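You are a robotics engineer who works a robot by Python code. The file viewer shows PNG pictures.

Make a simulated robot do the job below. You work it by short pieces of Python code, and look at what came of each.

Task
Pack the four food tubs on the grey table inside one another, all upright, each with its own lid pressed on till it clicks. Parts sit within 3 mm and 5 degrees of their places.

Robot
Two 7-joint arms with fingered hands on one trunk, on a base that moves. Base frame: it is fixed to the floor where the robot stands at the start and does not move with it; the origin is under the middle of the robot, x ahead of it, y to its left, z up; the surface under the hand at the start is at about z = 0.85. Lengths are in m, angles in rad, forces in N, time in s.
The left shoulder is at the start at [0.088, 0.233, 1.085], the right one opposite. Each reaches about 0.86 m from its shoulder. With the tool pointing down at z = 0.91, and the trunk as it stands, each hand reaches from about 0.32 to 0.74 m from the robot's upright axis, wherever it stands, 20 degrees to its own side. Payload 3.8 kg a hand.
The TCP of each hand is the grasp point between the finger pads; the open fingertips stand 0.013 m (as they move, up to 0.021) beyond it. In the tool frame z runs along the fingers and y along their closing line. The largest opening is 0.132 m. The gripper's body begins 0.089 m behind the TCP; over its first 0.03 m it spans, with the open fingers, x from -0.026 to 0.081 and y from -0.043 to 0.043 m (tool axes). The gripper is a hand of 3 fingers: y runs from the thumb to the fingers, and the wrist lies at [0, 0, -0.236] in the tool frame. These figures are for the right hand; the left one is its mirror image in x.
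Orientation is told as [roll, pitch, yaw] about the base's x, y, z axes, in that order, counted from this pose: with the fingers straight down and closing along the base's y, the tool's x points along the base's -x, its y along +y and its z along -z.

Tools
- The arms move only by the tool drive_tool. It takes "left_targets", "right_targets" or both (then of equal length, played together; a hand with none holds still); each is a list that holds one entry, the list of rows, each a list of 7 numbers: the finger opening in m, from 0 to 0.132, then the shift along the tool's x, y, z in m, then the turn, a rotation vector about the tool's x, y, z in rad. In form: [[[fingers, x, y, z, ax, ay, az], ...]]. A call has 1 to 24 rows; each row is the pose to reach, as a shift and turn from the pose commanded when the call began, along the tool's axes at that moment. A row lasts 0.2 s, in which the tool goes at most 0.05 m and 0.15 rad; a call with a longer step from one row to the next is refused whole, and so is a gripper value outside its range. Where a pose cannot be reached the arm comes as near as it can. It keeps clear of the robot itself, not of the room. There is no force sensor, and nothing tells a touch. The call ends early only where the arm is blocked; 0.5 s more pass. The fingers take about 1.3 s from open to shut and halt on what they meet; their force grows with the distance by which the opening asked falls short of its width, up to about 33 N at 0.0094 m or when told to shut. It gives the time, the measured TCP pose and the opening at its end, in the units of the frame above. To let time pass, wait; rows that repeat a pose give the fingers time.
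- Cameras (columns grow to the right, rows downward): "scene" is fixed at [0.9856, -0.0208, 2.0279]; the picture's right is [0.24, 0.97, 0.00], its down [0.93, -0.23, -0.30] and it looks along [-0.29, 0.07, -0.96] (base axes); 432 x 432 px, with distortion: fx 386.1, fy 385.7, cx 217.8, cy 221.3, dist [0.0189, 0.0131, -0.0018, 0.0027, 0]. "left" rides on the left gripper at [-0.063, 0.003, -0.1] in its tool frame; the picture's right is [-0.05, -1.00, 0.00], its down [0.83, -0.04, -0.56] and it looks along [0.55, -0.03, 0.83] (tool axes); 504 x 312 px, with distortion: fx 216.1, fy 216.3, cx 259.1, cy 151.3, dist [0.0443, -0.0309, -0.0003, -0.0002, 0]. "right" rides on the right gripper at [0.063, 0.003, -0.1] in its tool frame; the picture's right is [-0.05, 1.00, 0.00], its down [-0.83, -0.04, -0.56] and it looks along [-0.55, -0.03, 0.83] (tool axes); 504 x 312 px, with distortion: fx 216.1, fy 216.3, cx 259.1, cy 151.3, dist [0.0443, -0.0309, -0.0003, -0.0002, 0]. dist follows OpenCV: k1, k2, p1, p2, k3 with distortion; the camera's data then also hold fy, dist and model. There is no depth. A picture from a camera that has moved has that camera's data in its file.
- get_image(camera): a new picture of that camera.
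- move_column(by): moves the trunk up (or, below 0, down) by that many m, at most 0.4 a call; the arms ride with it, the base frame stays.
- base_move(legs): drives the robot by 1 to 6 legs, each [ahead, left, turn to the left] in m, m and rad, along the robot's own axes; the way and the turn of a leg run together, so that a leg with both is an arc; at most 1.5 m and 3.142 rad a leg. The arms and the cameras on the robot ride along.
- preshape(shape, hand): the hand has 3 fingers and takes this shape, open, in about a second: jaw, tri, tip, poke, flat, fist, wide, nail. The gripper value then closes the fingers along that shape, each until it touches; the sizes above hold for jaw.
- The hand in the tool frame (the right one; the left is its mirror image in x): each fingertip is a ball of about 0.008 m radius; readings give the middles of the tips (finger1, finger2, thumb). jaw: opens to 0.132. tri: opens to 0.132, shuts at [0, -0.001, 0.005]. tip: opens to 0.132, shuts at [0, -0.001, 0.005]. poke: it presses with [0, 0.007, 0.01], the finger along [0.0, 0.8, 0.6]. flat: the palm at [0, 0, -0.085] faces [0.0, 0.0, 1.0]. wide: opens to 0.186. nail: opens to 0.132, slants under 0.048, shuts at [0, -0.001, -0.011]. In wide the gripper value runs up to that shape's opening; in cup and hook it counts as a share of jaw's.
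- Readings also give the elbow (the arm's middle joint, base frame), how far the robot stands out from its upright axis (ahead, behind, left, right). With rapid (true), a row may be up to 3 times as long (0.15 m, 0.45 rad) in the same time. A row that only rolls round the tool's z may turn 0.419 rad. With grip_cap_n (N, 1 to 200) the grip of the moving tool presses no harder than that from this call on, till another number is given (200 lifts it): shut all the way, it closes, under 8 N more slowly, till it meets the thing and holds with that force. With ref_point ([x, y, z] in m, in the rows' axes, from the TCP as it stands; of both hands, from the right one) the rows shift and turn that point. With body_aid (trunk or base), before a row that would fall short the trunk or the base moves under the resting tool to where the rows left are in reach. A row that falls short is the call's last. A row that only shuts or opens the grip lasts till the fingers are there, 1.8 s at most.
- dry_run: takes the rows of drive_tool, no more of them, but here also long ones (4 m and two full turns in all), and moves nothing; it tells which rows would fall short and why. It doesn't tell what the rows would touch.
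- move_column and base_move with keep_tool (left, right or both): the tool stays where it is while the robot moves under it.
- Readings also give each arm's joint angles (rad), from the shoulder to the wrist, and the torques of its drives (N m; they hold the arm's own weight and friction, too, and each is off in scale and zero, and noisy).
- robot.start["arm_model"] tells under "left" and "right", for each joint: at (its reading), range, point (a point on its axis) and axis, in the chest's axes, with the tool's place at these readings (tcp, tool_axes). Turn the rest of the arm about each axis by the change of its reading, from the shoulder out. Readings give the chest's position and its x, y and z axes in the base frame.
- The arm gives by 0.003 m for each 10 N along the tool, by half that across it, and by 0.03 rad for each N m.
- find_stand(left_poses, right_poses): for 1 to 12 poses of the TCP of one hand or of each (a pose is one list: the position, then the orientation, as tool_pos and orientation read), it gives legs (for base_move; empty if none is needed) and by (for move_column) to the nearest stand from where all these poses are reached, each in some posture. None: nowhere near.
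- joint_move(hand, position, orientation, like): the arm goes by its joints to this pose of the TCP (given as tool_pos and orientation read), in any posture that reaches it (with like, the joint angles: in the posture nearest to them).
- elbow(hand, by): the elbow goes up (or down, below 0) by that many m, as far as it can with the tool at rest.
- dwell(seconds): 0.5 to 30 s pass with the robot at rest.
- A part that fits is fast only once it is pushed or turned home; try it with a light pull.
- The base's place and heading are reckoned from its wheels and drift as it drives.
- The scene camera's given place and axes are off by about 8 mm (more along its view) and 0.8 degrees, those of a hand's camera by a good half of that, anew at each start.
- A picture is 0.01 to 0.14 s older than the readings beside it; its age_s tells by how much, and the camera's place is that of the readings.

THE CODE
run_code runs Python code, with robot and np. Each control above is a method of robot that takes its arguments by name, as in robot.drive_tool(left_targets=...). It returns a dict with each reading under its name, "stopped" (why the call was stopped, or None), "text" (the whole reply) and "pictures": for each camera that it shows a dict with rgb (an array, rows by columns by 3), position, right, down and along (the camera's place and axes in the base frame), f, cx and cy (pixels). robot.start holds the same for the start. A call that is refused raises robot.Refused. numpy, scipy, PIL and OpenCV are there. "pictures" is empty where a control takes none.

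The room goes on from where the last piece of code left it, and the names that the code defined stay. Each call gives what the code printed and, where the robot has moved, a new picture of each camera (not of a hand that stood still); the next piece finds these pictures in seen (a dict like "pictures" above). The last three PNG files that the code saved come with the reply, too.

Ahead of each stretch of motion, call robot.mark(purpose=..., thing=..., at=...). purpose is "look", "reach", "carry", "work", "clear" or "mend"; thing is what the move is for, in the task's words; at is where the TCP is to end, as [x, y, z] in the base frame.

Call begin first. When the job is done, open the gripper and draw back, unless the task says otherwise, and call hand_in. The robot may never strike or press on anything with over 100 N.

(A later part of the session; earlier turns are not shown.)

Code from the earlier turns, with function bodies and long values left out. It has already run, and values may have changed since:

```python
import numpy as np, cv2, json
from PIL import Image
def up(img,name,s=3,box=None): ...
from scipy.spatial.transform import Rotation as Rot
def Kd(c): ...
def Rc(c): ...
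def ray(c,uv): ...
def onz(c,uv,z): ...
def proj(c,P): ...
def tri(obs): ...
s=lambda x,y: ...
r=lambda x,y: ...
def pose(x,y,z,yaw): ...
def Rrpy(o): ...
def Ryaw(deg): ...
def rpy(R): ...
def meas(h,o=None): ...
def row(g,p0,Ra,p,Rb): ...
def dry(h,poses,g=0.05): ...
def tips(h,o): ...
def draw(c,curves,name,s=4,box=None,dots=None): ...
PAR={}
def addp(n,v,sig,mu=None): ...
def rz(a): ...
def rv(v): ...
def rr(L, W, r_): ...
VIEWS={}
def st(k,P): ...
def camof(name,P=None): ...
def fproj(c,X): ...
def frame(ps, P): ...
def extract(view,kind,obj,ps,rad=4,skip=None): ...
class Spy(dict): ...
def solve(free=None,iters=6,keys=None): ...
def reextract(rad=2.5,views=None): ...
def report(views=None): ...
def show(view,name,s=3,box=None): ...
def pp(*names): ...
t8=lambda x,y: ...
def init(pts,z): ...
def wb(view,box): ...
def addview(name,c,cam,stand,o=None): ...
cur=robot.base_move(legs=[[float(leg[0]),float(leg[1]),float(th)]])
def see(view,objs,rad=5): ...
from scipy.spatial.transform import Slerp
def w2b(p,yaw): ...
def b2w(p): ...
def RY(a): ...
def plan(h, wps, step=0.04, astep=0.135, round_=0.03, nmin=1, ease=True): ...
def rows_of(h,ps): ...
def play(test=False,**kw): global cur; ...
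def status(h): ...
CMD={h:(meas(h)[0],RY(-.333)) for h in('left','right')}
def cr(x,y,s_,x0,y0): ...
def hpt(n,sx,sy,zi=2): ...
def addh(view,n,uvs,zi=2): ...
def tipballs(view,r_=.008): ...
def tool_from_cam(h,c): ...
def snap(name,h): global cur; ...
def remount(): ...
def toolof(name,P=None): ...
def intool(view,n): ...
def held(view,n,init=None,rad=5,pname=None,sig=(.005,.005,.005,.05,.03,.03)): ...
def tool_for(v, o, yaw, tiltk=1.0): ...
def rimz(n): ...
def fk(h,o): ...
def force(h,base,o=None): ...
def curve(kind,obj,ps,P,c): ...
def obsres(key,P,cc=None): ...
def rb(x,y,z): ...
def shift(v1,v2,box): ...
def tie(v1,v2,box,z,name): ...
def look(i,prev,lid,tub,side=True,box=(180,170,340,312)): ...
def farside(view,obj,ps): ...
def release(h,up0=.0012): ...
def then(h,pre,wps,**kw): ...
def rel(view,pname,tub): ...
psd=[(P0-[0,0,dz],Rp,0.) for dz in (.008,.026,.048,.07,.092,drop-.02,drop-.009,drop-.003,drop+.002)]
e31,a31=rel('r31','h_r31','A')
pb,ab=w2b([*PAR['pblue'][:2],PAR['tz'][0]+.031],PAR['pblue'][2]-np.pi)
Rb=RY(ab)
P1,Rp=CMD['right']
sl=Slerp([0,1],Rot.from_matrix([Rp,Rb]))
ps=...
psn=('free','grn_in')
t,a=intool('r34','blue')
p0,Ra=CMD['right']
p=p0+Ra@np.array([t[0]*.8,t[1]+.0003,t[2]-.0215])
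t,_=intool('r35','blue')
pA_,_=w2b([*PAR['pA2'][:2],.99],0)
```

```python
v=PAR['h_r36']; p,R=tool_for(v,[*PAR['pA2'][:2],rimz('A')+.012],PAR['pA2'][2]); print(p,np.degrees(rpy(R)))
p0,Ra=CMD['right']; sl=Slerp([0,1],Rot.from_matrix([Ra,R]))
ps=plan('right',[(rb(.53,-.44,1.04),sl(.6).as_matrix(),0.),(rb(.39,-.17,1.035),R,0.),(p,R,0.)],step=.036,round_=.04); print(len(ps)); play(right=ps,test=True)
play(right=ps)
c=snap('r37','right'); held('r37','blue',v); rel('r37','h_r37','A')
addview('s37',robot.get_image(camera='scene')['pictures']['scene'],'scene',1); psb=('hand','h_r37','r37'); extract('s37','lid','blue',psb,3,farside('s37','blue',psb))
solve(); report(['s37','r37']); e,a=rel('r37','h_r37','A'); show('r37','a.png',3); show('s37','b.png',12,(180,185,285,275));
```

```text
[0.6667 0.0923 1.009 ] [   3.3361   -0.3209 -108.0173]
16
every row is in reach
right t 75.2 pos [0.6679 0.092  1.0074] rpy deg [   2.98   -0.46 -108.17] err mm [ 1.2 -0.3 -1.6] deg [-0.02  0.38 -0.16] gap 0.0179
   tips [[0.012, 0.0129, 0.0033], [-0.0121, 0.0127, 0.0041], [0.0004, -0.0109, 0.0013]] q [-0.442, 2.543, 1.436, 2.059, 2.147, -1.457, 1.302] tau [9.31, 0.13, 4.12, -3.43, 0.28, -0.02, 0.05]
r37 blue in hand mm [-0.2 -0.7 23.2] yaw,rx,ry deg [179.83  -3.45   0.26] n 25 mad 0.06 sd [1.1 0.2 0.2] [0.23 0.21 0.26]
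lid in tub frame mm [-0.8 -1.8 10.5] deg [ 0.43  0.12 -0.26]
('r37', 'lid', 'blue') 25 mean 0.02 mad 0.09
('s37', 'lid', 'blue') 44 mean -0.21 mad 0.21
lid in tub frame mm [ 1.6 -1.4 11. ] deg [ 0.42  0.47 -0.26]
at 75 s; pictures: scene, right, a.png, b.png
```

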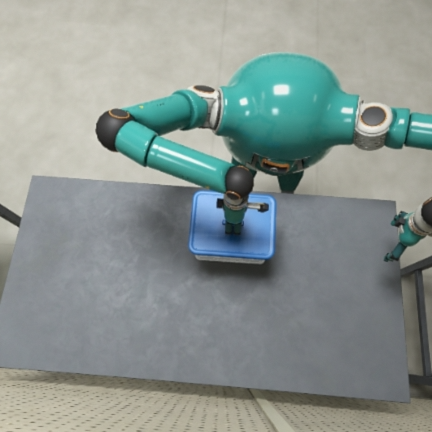

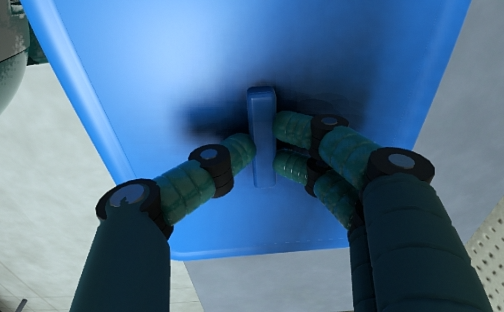

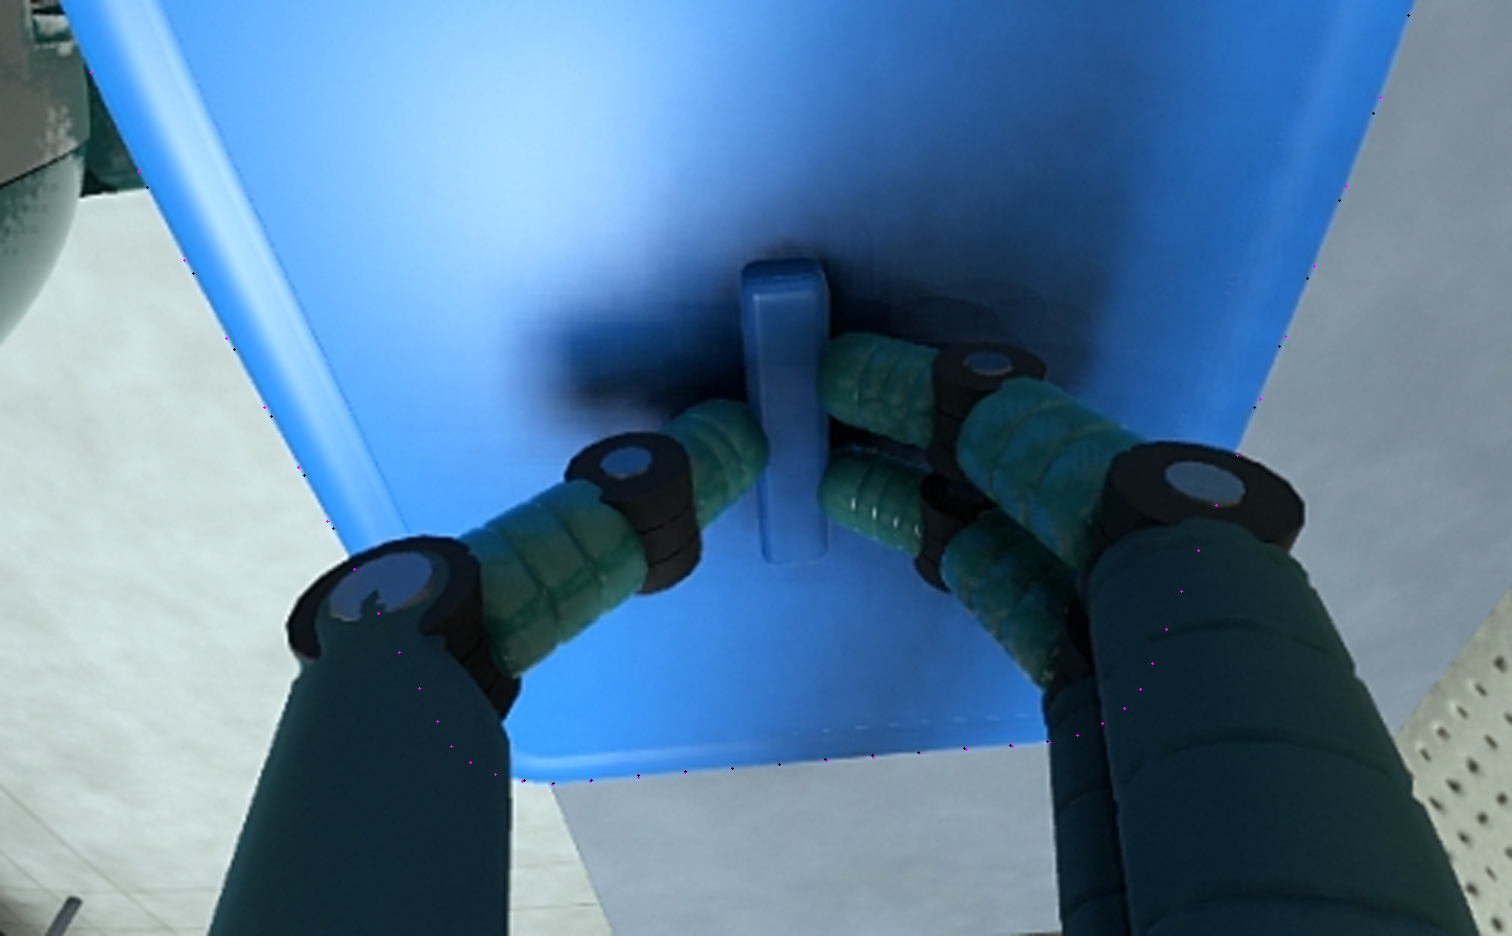

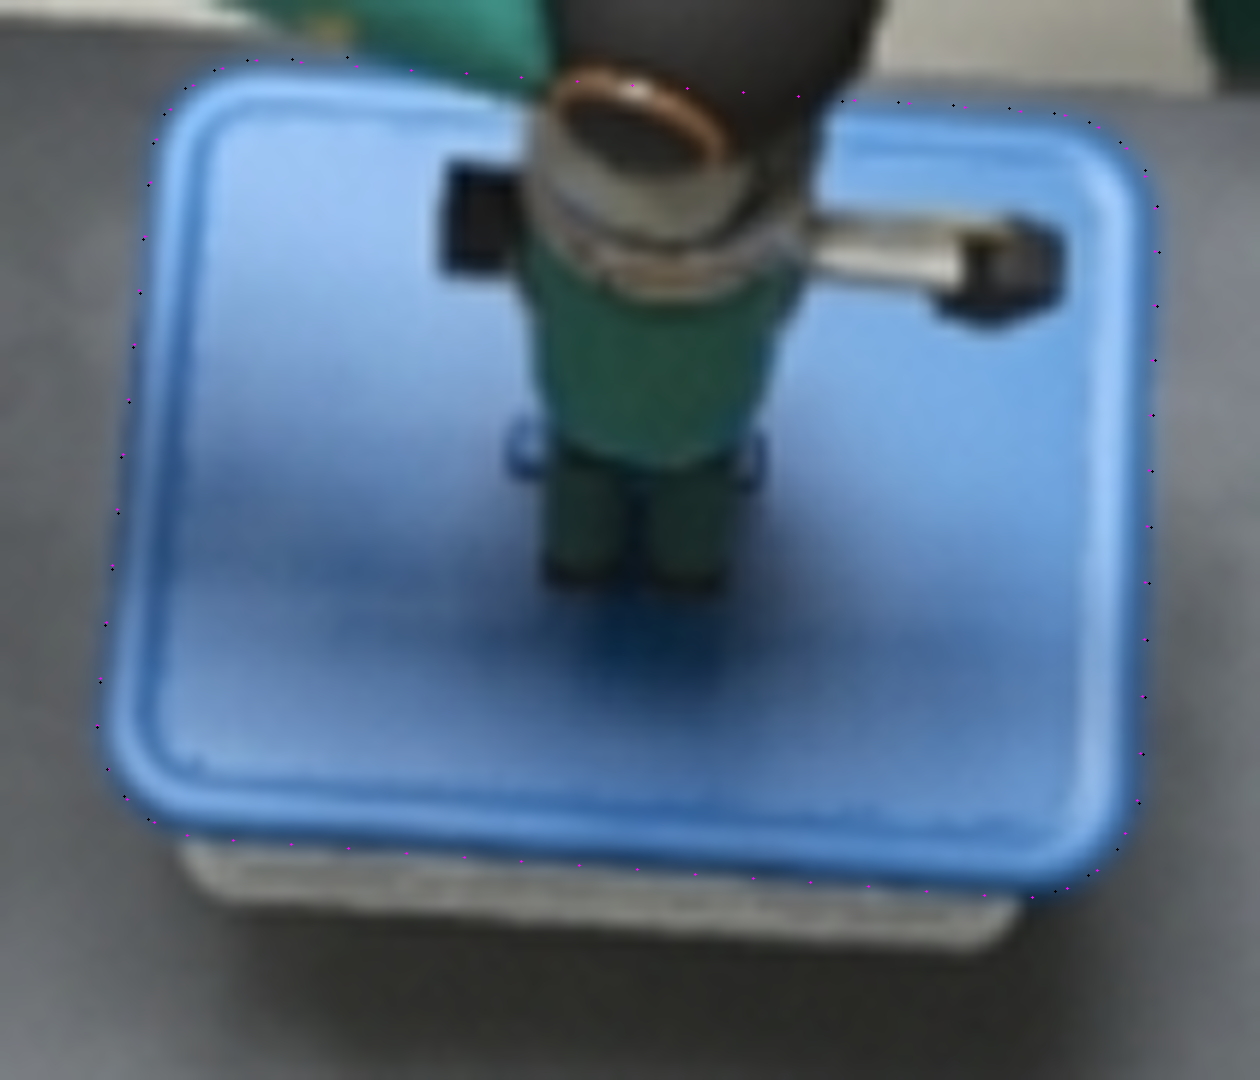

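```python
base=cur; P0,Rp=CMD['right']; P0=P0-rz(PAR['pA2'][2])@np.array([.0014,-.0013,0]); Rp=rz(np.radians(.2))@Rp
robot.mark(purpose='work',thing='blue lid',at=[float(v) for v in P0-[0,0,.0175]])
play(right=[(P0-[0,0,dz],Rp,0.) for dz in (.003,.009,.015,.02,.0245)])
look(38,37,'blue','A',False)
```

```text
right t 76.3 pos [0.6653 0.092  0.9917] rpy deg [   3.67   -0.17 -107.89] err mm [0.3 0.6 7.2] deg [ 0.04 -0.36 -0.07] gap 0.0182
   tips [[0.012, 0.0129, 0.0033], [-0.0121, 0.0127, 0.0041], [0.0004, -0.0109, 0.0013]] q [-0.48, 2.532, 1.435, 2.101, 2.1, -1.419, 1.321] tau [3.91, 2.13, 0.91, 0.23, 0.23, 0.68, -0.02]
r38 blue in hand mm [ 0.4 -0.5 22.8] yaw,rx,ry deg [179.81  -3.65   0.19] n 23 mad 0.05 sd [1.3 0.2 0.2] [0.29 0.22 0.33]
lid in tub frame mm [-0.3 -0.1 -5.5] deg [ 0.15  0.   -0.02]
F [-2.2488 -2.2515 17.9941]
at 76 s; pictures: scene, right
```

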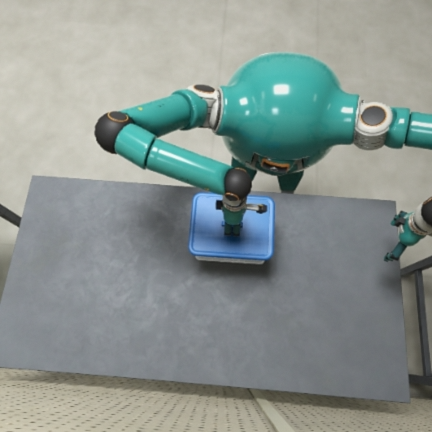

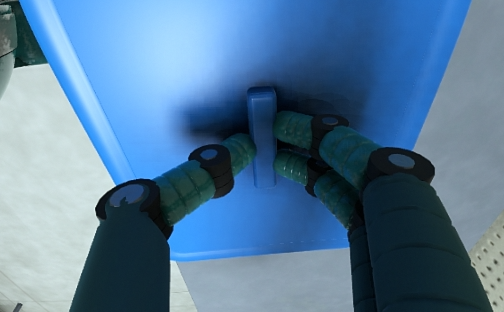

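```python
snap('l38','left')
P1,Rp=CMD['right']
play(right=[(P1+[.0003,0,-.005],Rp,0.),(P1+[.0006,0,-.01],Rp,0.)])
look(39,38,'blue','A',False)
P2,Rp=CMD['right']; top=P1+[0,0,.0075]
play(right=[((P2+top)/2,Rp,0.),(top,Rp,0.)]+[(top+[0,0,dz],Rp,0.) for dz in (.004,.009)])
look(40,39,'blue','A',False); snap('l40','left')
im=[cv2.resize(VIEWS[v]['c']['rgb'][235:312,250:370],None,fx=6,fy=6,interpolation=cv2.INTER_CUBIC) for v in('l38','l40')]
Image.fromarray(np.hstack(im)).save('a.png')
print(shift('l38','l40',(325,242,352,262)),shift('l38','l40',(65,45,100,75)))
```

```text
right t 77.1 pos [0.6657 0.0914 0.9894] rpy deg [   3.84   -0.06 -107.95] err mm [ 0.1 -0.  14.9] deg [ 0.1  -0.56 -0.13] gap 0.0203
   tips [[0.012, 0.0129, 0.0033], [-0.0118, 0.013, 0.0035], [-0.0004, -0.0106, 0.0002]] q [-0.48, 2.532, 1.429, 2.107, 2.094, -1.41, 1.323] tau [-0.58, 4.58, -3.06, 2.75, 0.11, 1.53, 0.12]
r39 blue in hand mm [ 0.2 -0.7 22.1] yaw,rx,ry deg [179.83  -3.88   0.06] n 23 mad 0.02 sd [1.3 0.2 0.2] [0.29 0.22 0.33]
lid in tub frame mm [-1.6 -0.7 -6.6] deg [ 0.04 -0.01 -0.01]
F [-5.5852 -4.6982 35.4901]
right t 78.3 pos [0.6655 0.0917 0.9984] rpy deg [   3.38   -0.29 -107.89] err mm [ 0.5  0.3 -2.6] deg [ 0.02 -0.05 -0.07] gap 0.0194
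   tips [[0.012, 0.0129, 0.0033], [-0.0118, 0.013, 0.0035], [0.0001, -0.0117, 0.0002]] q [-0.454, 2.532, 1.429, 2.087, 2.126, -1.436, 1.309] tau [11.25, -0.61, 6.71, -3.15, 0.14, -0.25, 0.08]
r40 blue in hand mm [ 0.2 -1.1 23.1] yaw,rx,ry deg [179.94  -4.47   0.08] n 24 mad 0.05 sd [1.2 0.2 0.2] [0.27 0.22 0.31]
lid in tub frame mm [-2.2  0.6  2.1] deg [1.17 0.28 0.16]
F [ 1.0598  0.419  -7.0962]
Traceback (most recent call last):
  File "code59", line 11, in <module>
    print(shift('l38','l40',(325,242,352,262)),shift('l38','l40',(65,45,100,75)))
          ~~~~~^^^^^^^^^^^^^^^^^^^^^^^^^^^^^^^
  File "code36", line 8, in shift
    cc,Wm=cv2.findTransformECC(t,b,Wm,cv2.MOTION_TRANSLATION,(3,100,1e-6),None,1); return Wm[:,2]-box[:2],cc
          ~~~~~~~~~~~~~~~~~~~~^^^^^^^^^^^^^^^^^^^^^^^^^^^^^^^^^^^^^^^^^^^^^^^^^^^
cv2.error: OpenCV(4.12.0) /io/opencv/modules/video/src/ecc.cpp:589: error: (-7:Iterations do not converge) The algorithm stopped before its convergence. The correlation is going to be minimized. Images may be uncorrelated or non-overlapped in function 'findTransformECC'
at 79 s; pictures: scene, right, a.png
```

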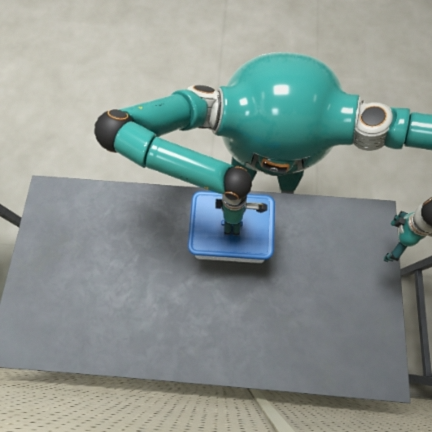

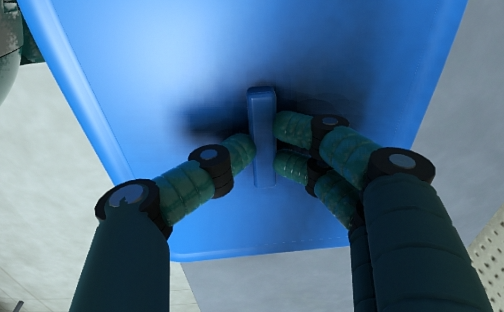

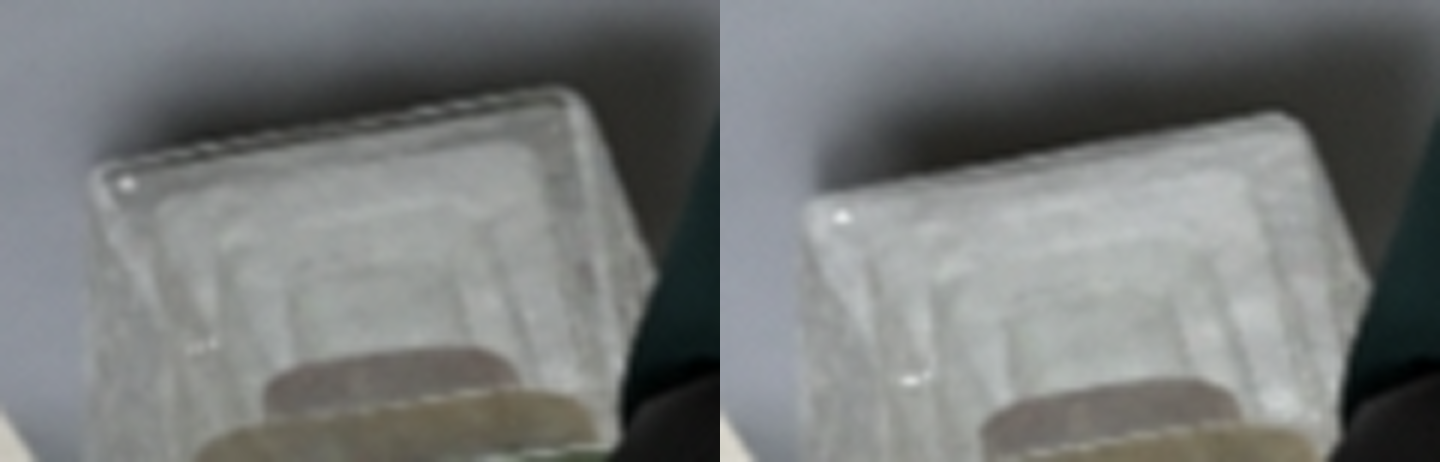

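```python
P3,Rp=CMD['right']
robot.mark(purpose='carry',thing='largest tub with its blue lid',at=[float(v) for v in P3-[0,0,.0105]])
play(right=[(P3-[0,0,dz],Rp,0.) for dz in (.004,.008,.0105)])
look(41,40,'blue','A',False)
P1,Rp=CMD['right']; end=rb(.40,-.36,1.06)
ps=then('right',release('right'),[(P1+[0,0,.06],Rp,.04),(end,RY(np.radians(-108)),.09)],step=.044,round_=.03); play(right=ps,test=True)
if force('right',base)[2]>-1.5:
    robot.mark(purpose='clear',thing='largest tub with its blue lid',at=[float(x) for x in end])
    play(right=ps)
```

```text
right t 79.4 pos [0.6651 0.0909 0.99  ] rpy deg [   3.44   -0.17 -107.83] err mm [ 0.1 -0.5 -0.5] deg [ 0.11 -0.14 -0.01] gap 0.0193
   tips [[0.012, 0.0129, 0.0033], [-0.0118, 0.013, 0.0035], [0.0001, -0.0117, 0.0002]] q [-0.463, 2.534, 1.415, 2.105, 2.107, -1.412, 1.318] tau [10.48, -0.41, 4.87, -2.63, 0.4, -0.24, -0.01]
r41 blue in hand mm [ 0.6 -0.6 22.9] yaw,rx,ry deg [179.83  -3.59   0.26] n 23 mad 0.06 sd [1.3 0.3 0.2] [0.29 0.22 0.33]
lid in tub frame mm [ 0.3 -0.3 -5.8] deg [0.1  0.02 0.04]
F [ 1.5824  0.318  -3.2516]
every row is in reach
at 79 s; pictures: scene, right
```

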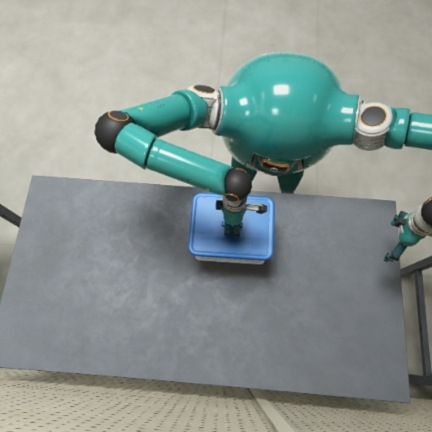

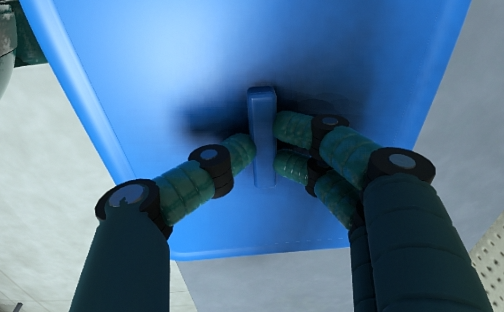

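```python
ps=then('right',release('right',-.001),[(P1+[0,0,.06],Rp,.04),(end,RY(np.radians(-108)),.10)],step=.044,round_=.03)
robot.mark(purpose='clear',thing='largest tub with its blue lid',at=[float(x) for x in end])
play(right=ps)
addview('s42',robot.get_image(camera='scene')['pictures']['scene'],'scene',1); snap('l42','left')
addp('blu_on',[*PAR['pA2'][:2],rimz('A')-.006,PAR['pA2'][2],0,0],[.005,.005,.001,.05,.004,.004]); psf=('free','blu_on')
extract('s42','lid','blue',psf,3,farside('s42','blue',psf)); solve(['blu_on']); report(['s42'])
print('blue vs tub place mm',(rz(PAR['pA2'][2]).T@(PAR['blu_on'][:3]-[*PAR['pA2'][:2],rimz('A')]))*1e3,np.degrees(PAR['blu_on'][3]-PAR['pA2'][2]))
show('s42','a.png',12,(180,185,285,275))
im=[cv2.resize(VIEWS[v]['c']['rgb'][235:312,250:370],None,fx=6,fy=6,interpolation=cv2.INTER_CUBIC) for v in('l38','l42')]
Image.fromarray(np.hstack(im)).save('b.png')
```

```text
right t 82.3 pos [ 0.6167 -0.1381  1.0605] rpy deg [   0.06   -0.11 -108.17] err mm [-0.8 -1.   0.5] deg [-0.13 -0.02 -0.17] gap 0.096
   tips [[0.0125, 0.057, 0.0069], [-0.012, 0.0577, 0.0056], [0.0002, -0.0594, 0.0033]] q [-0.403, 2.049, 1.358, 1.812, 2.054, -1.855, 0.667] tau [6.42, 5.82, 4.7, -2.04, 0.41, -0.04, 0.0]
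('s42', 'lid', 'blue') 52 mean -0.13 mad 0.13
blue vs tub place mm [-0.0286 -0.6374 -5.5684] 0.02324047333182548
at 82 s; pictures: scene, right, a.png, b.png
```

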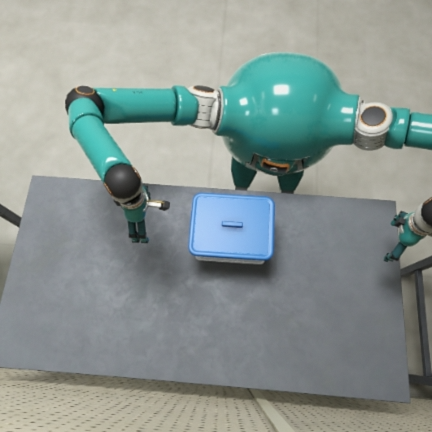

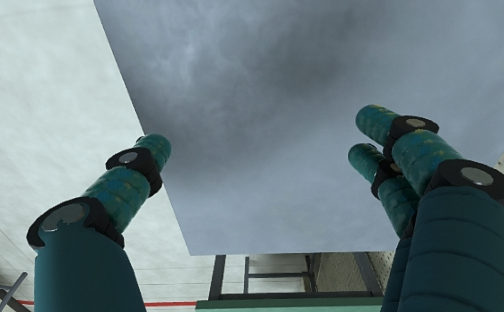

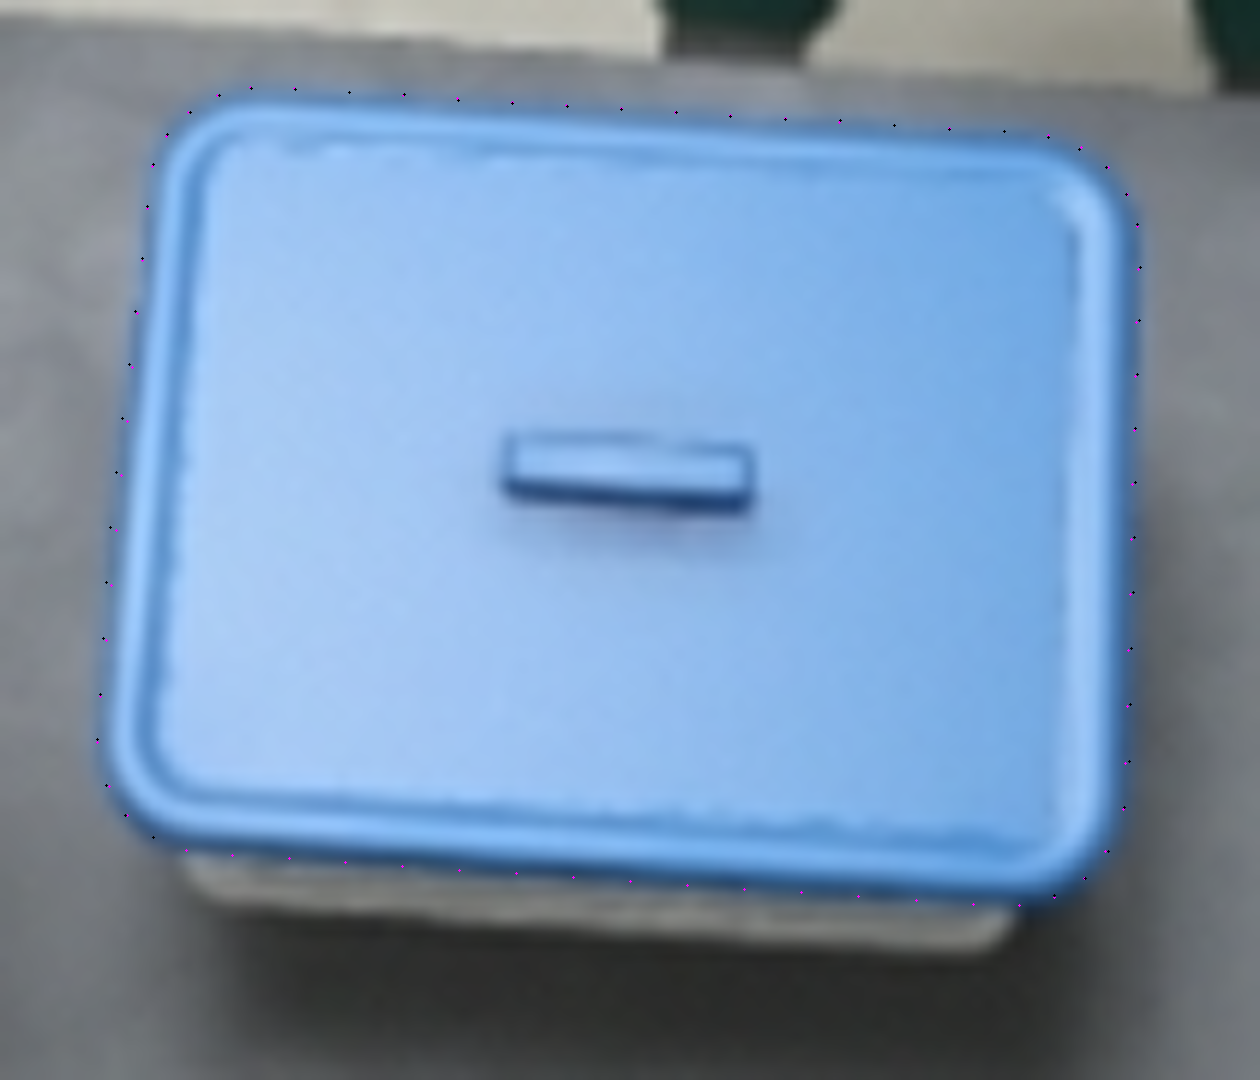

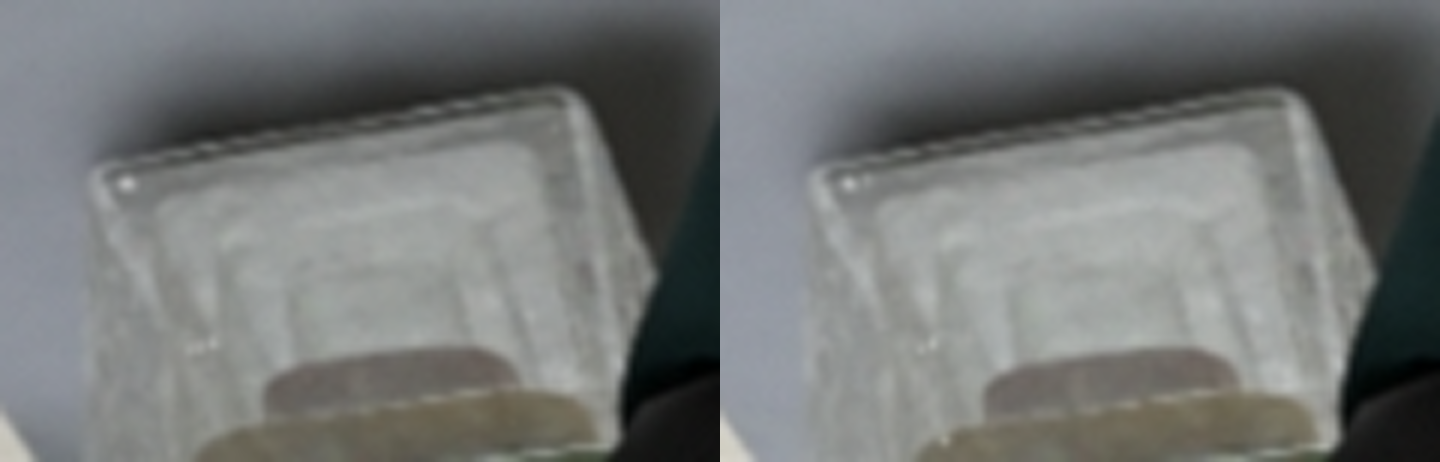

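Request:
hand_in()

```text
Handed in.
```

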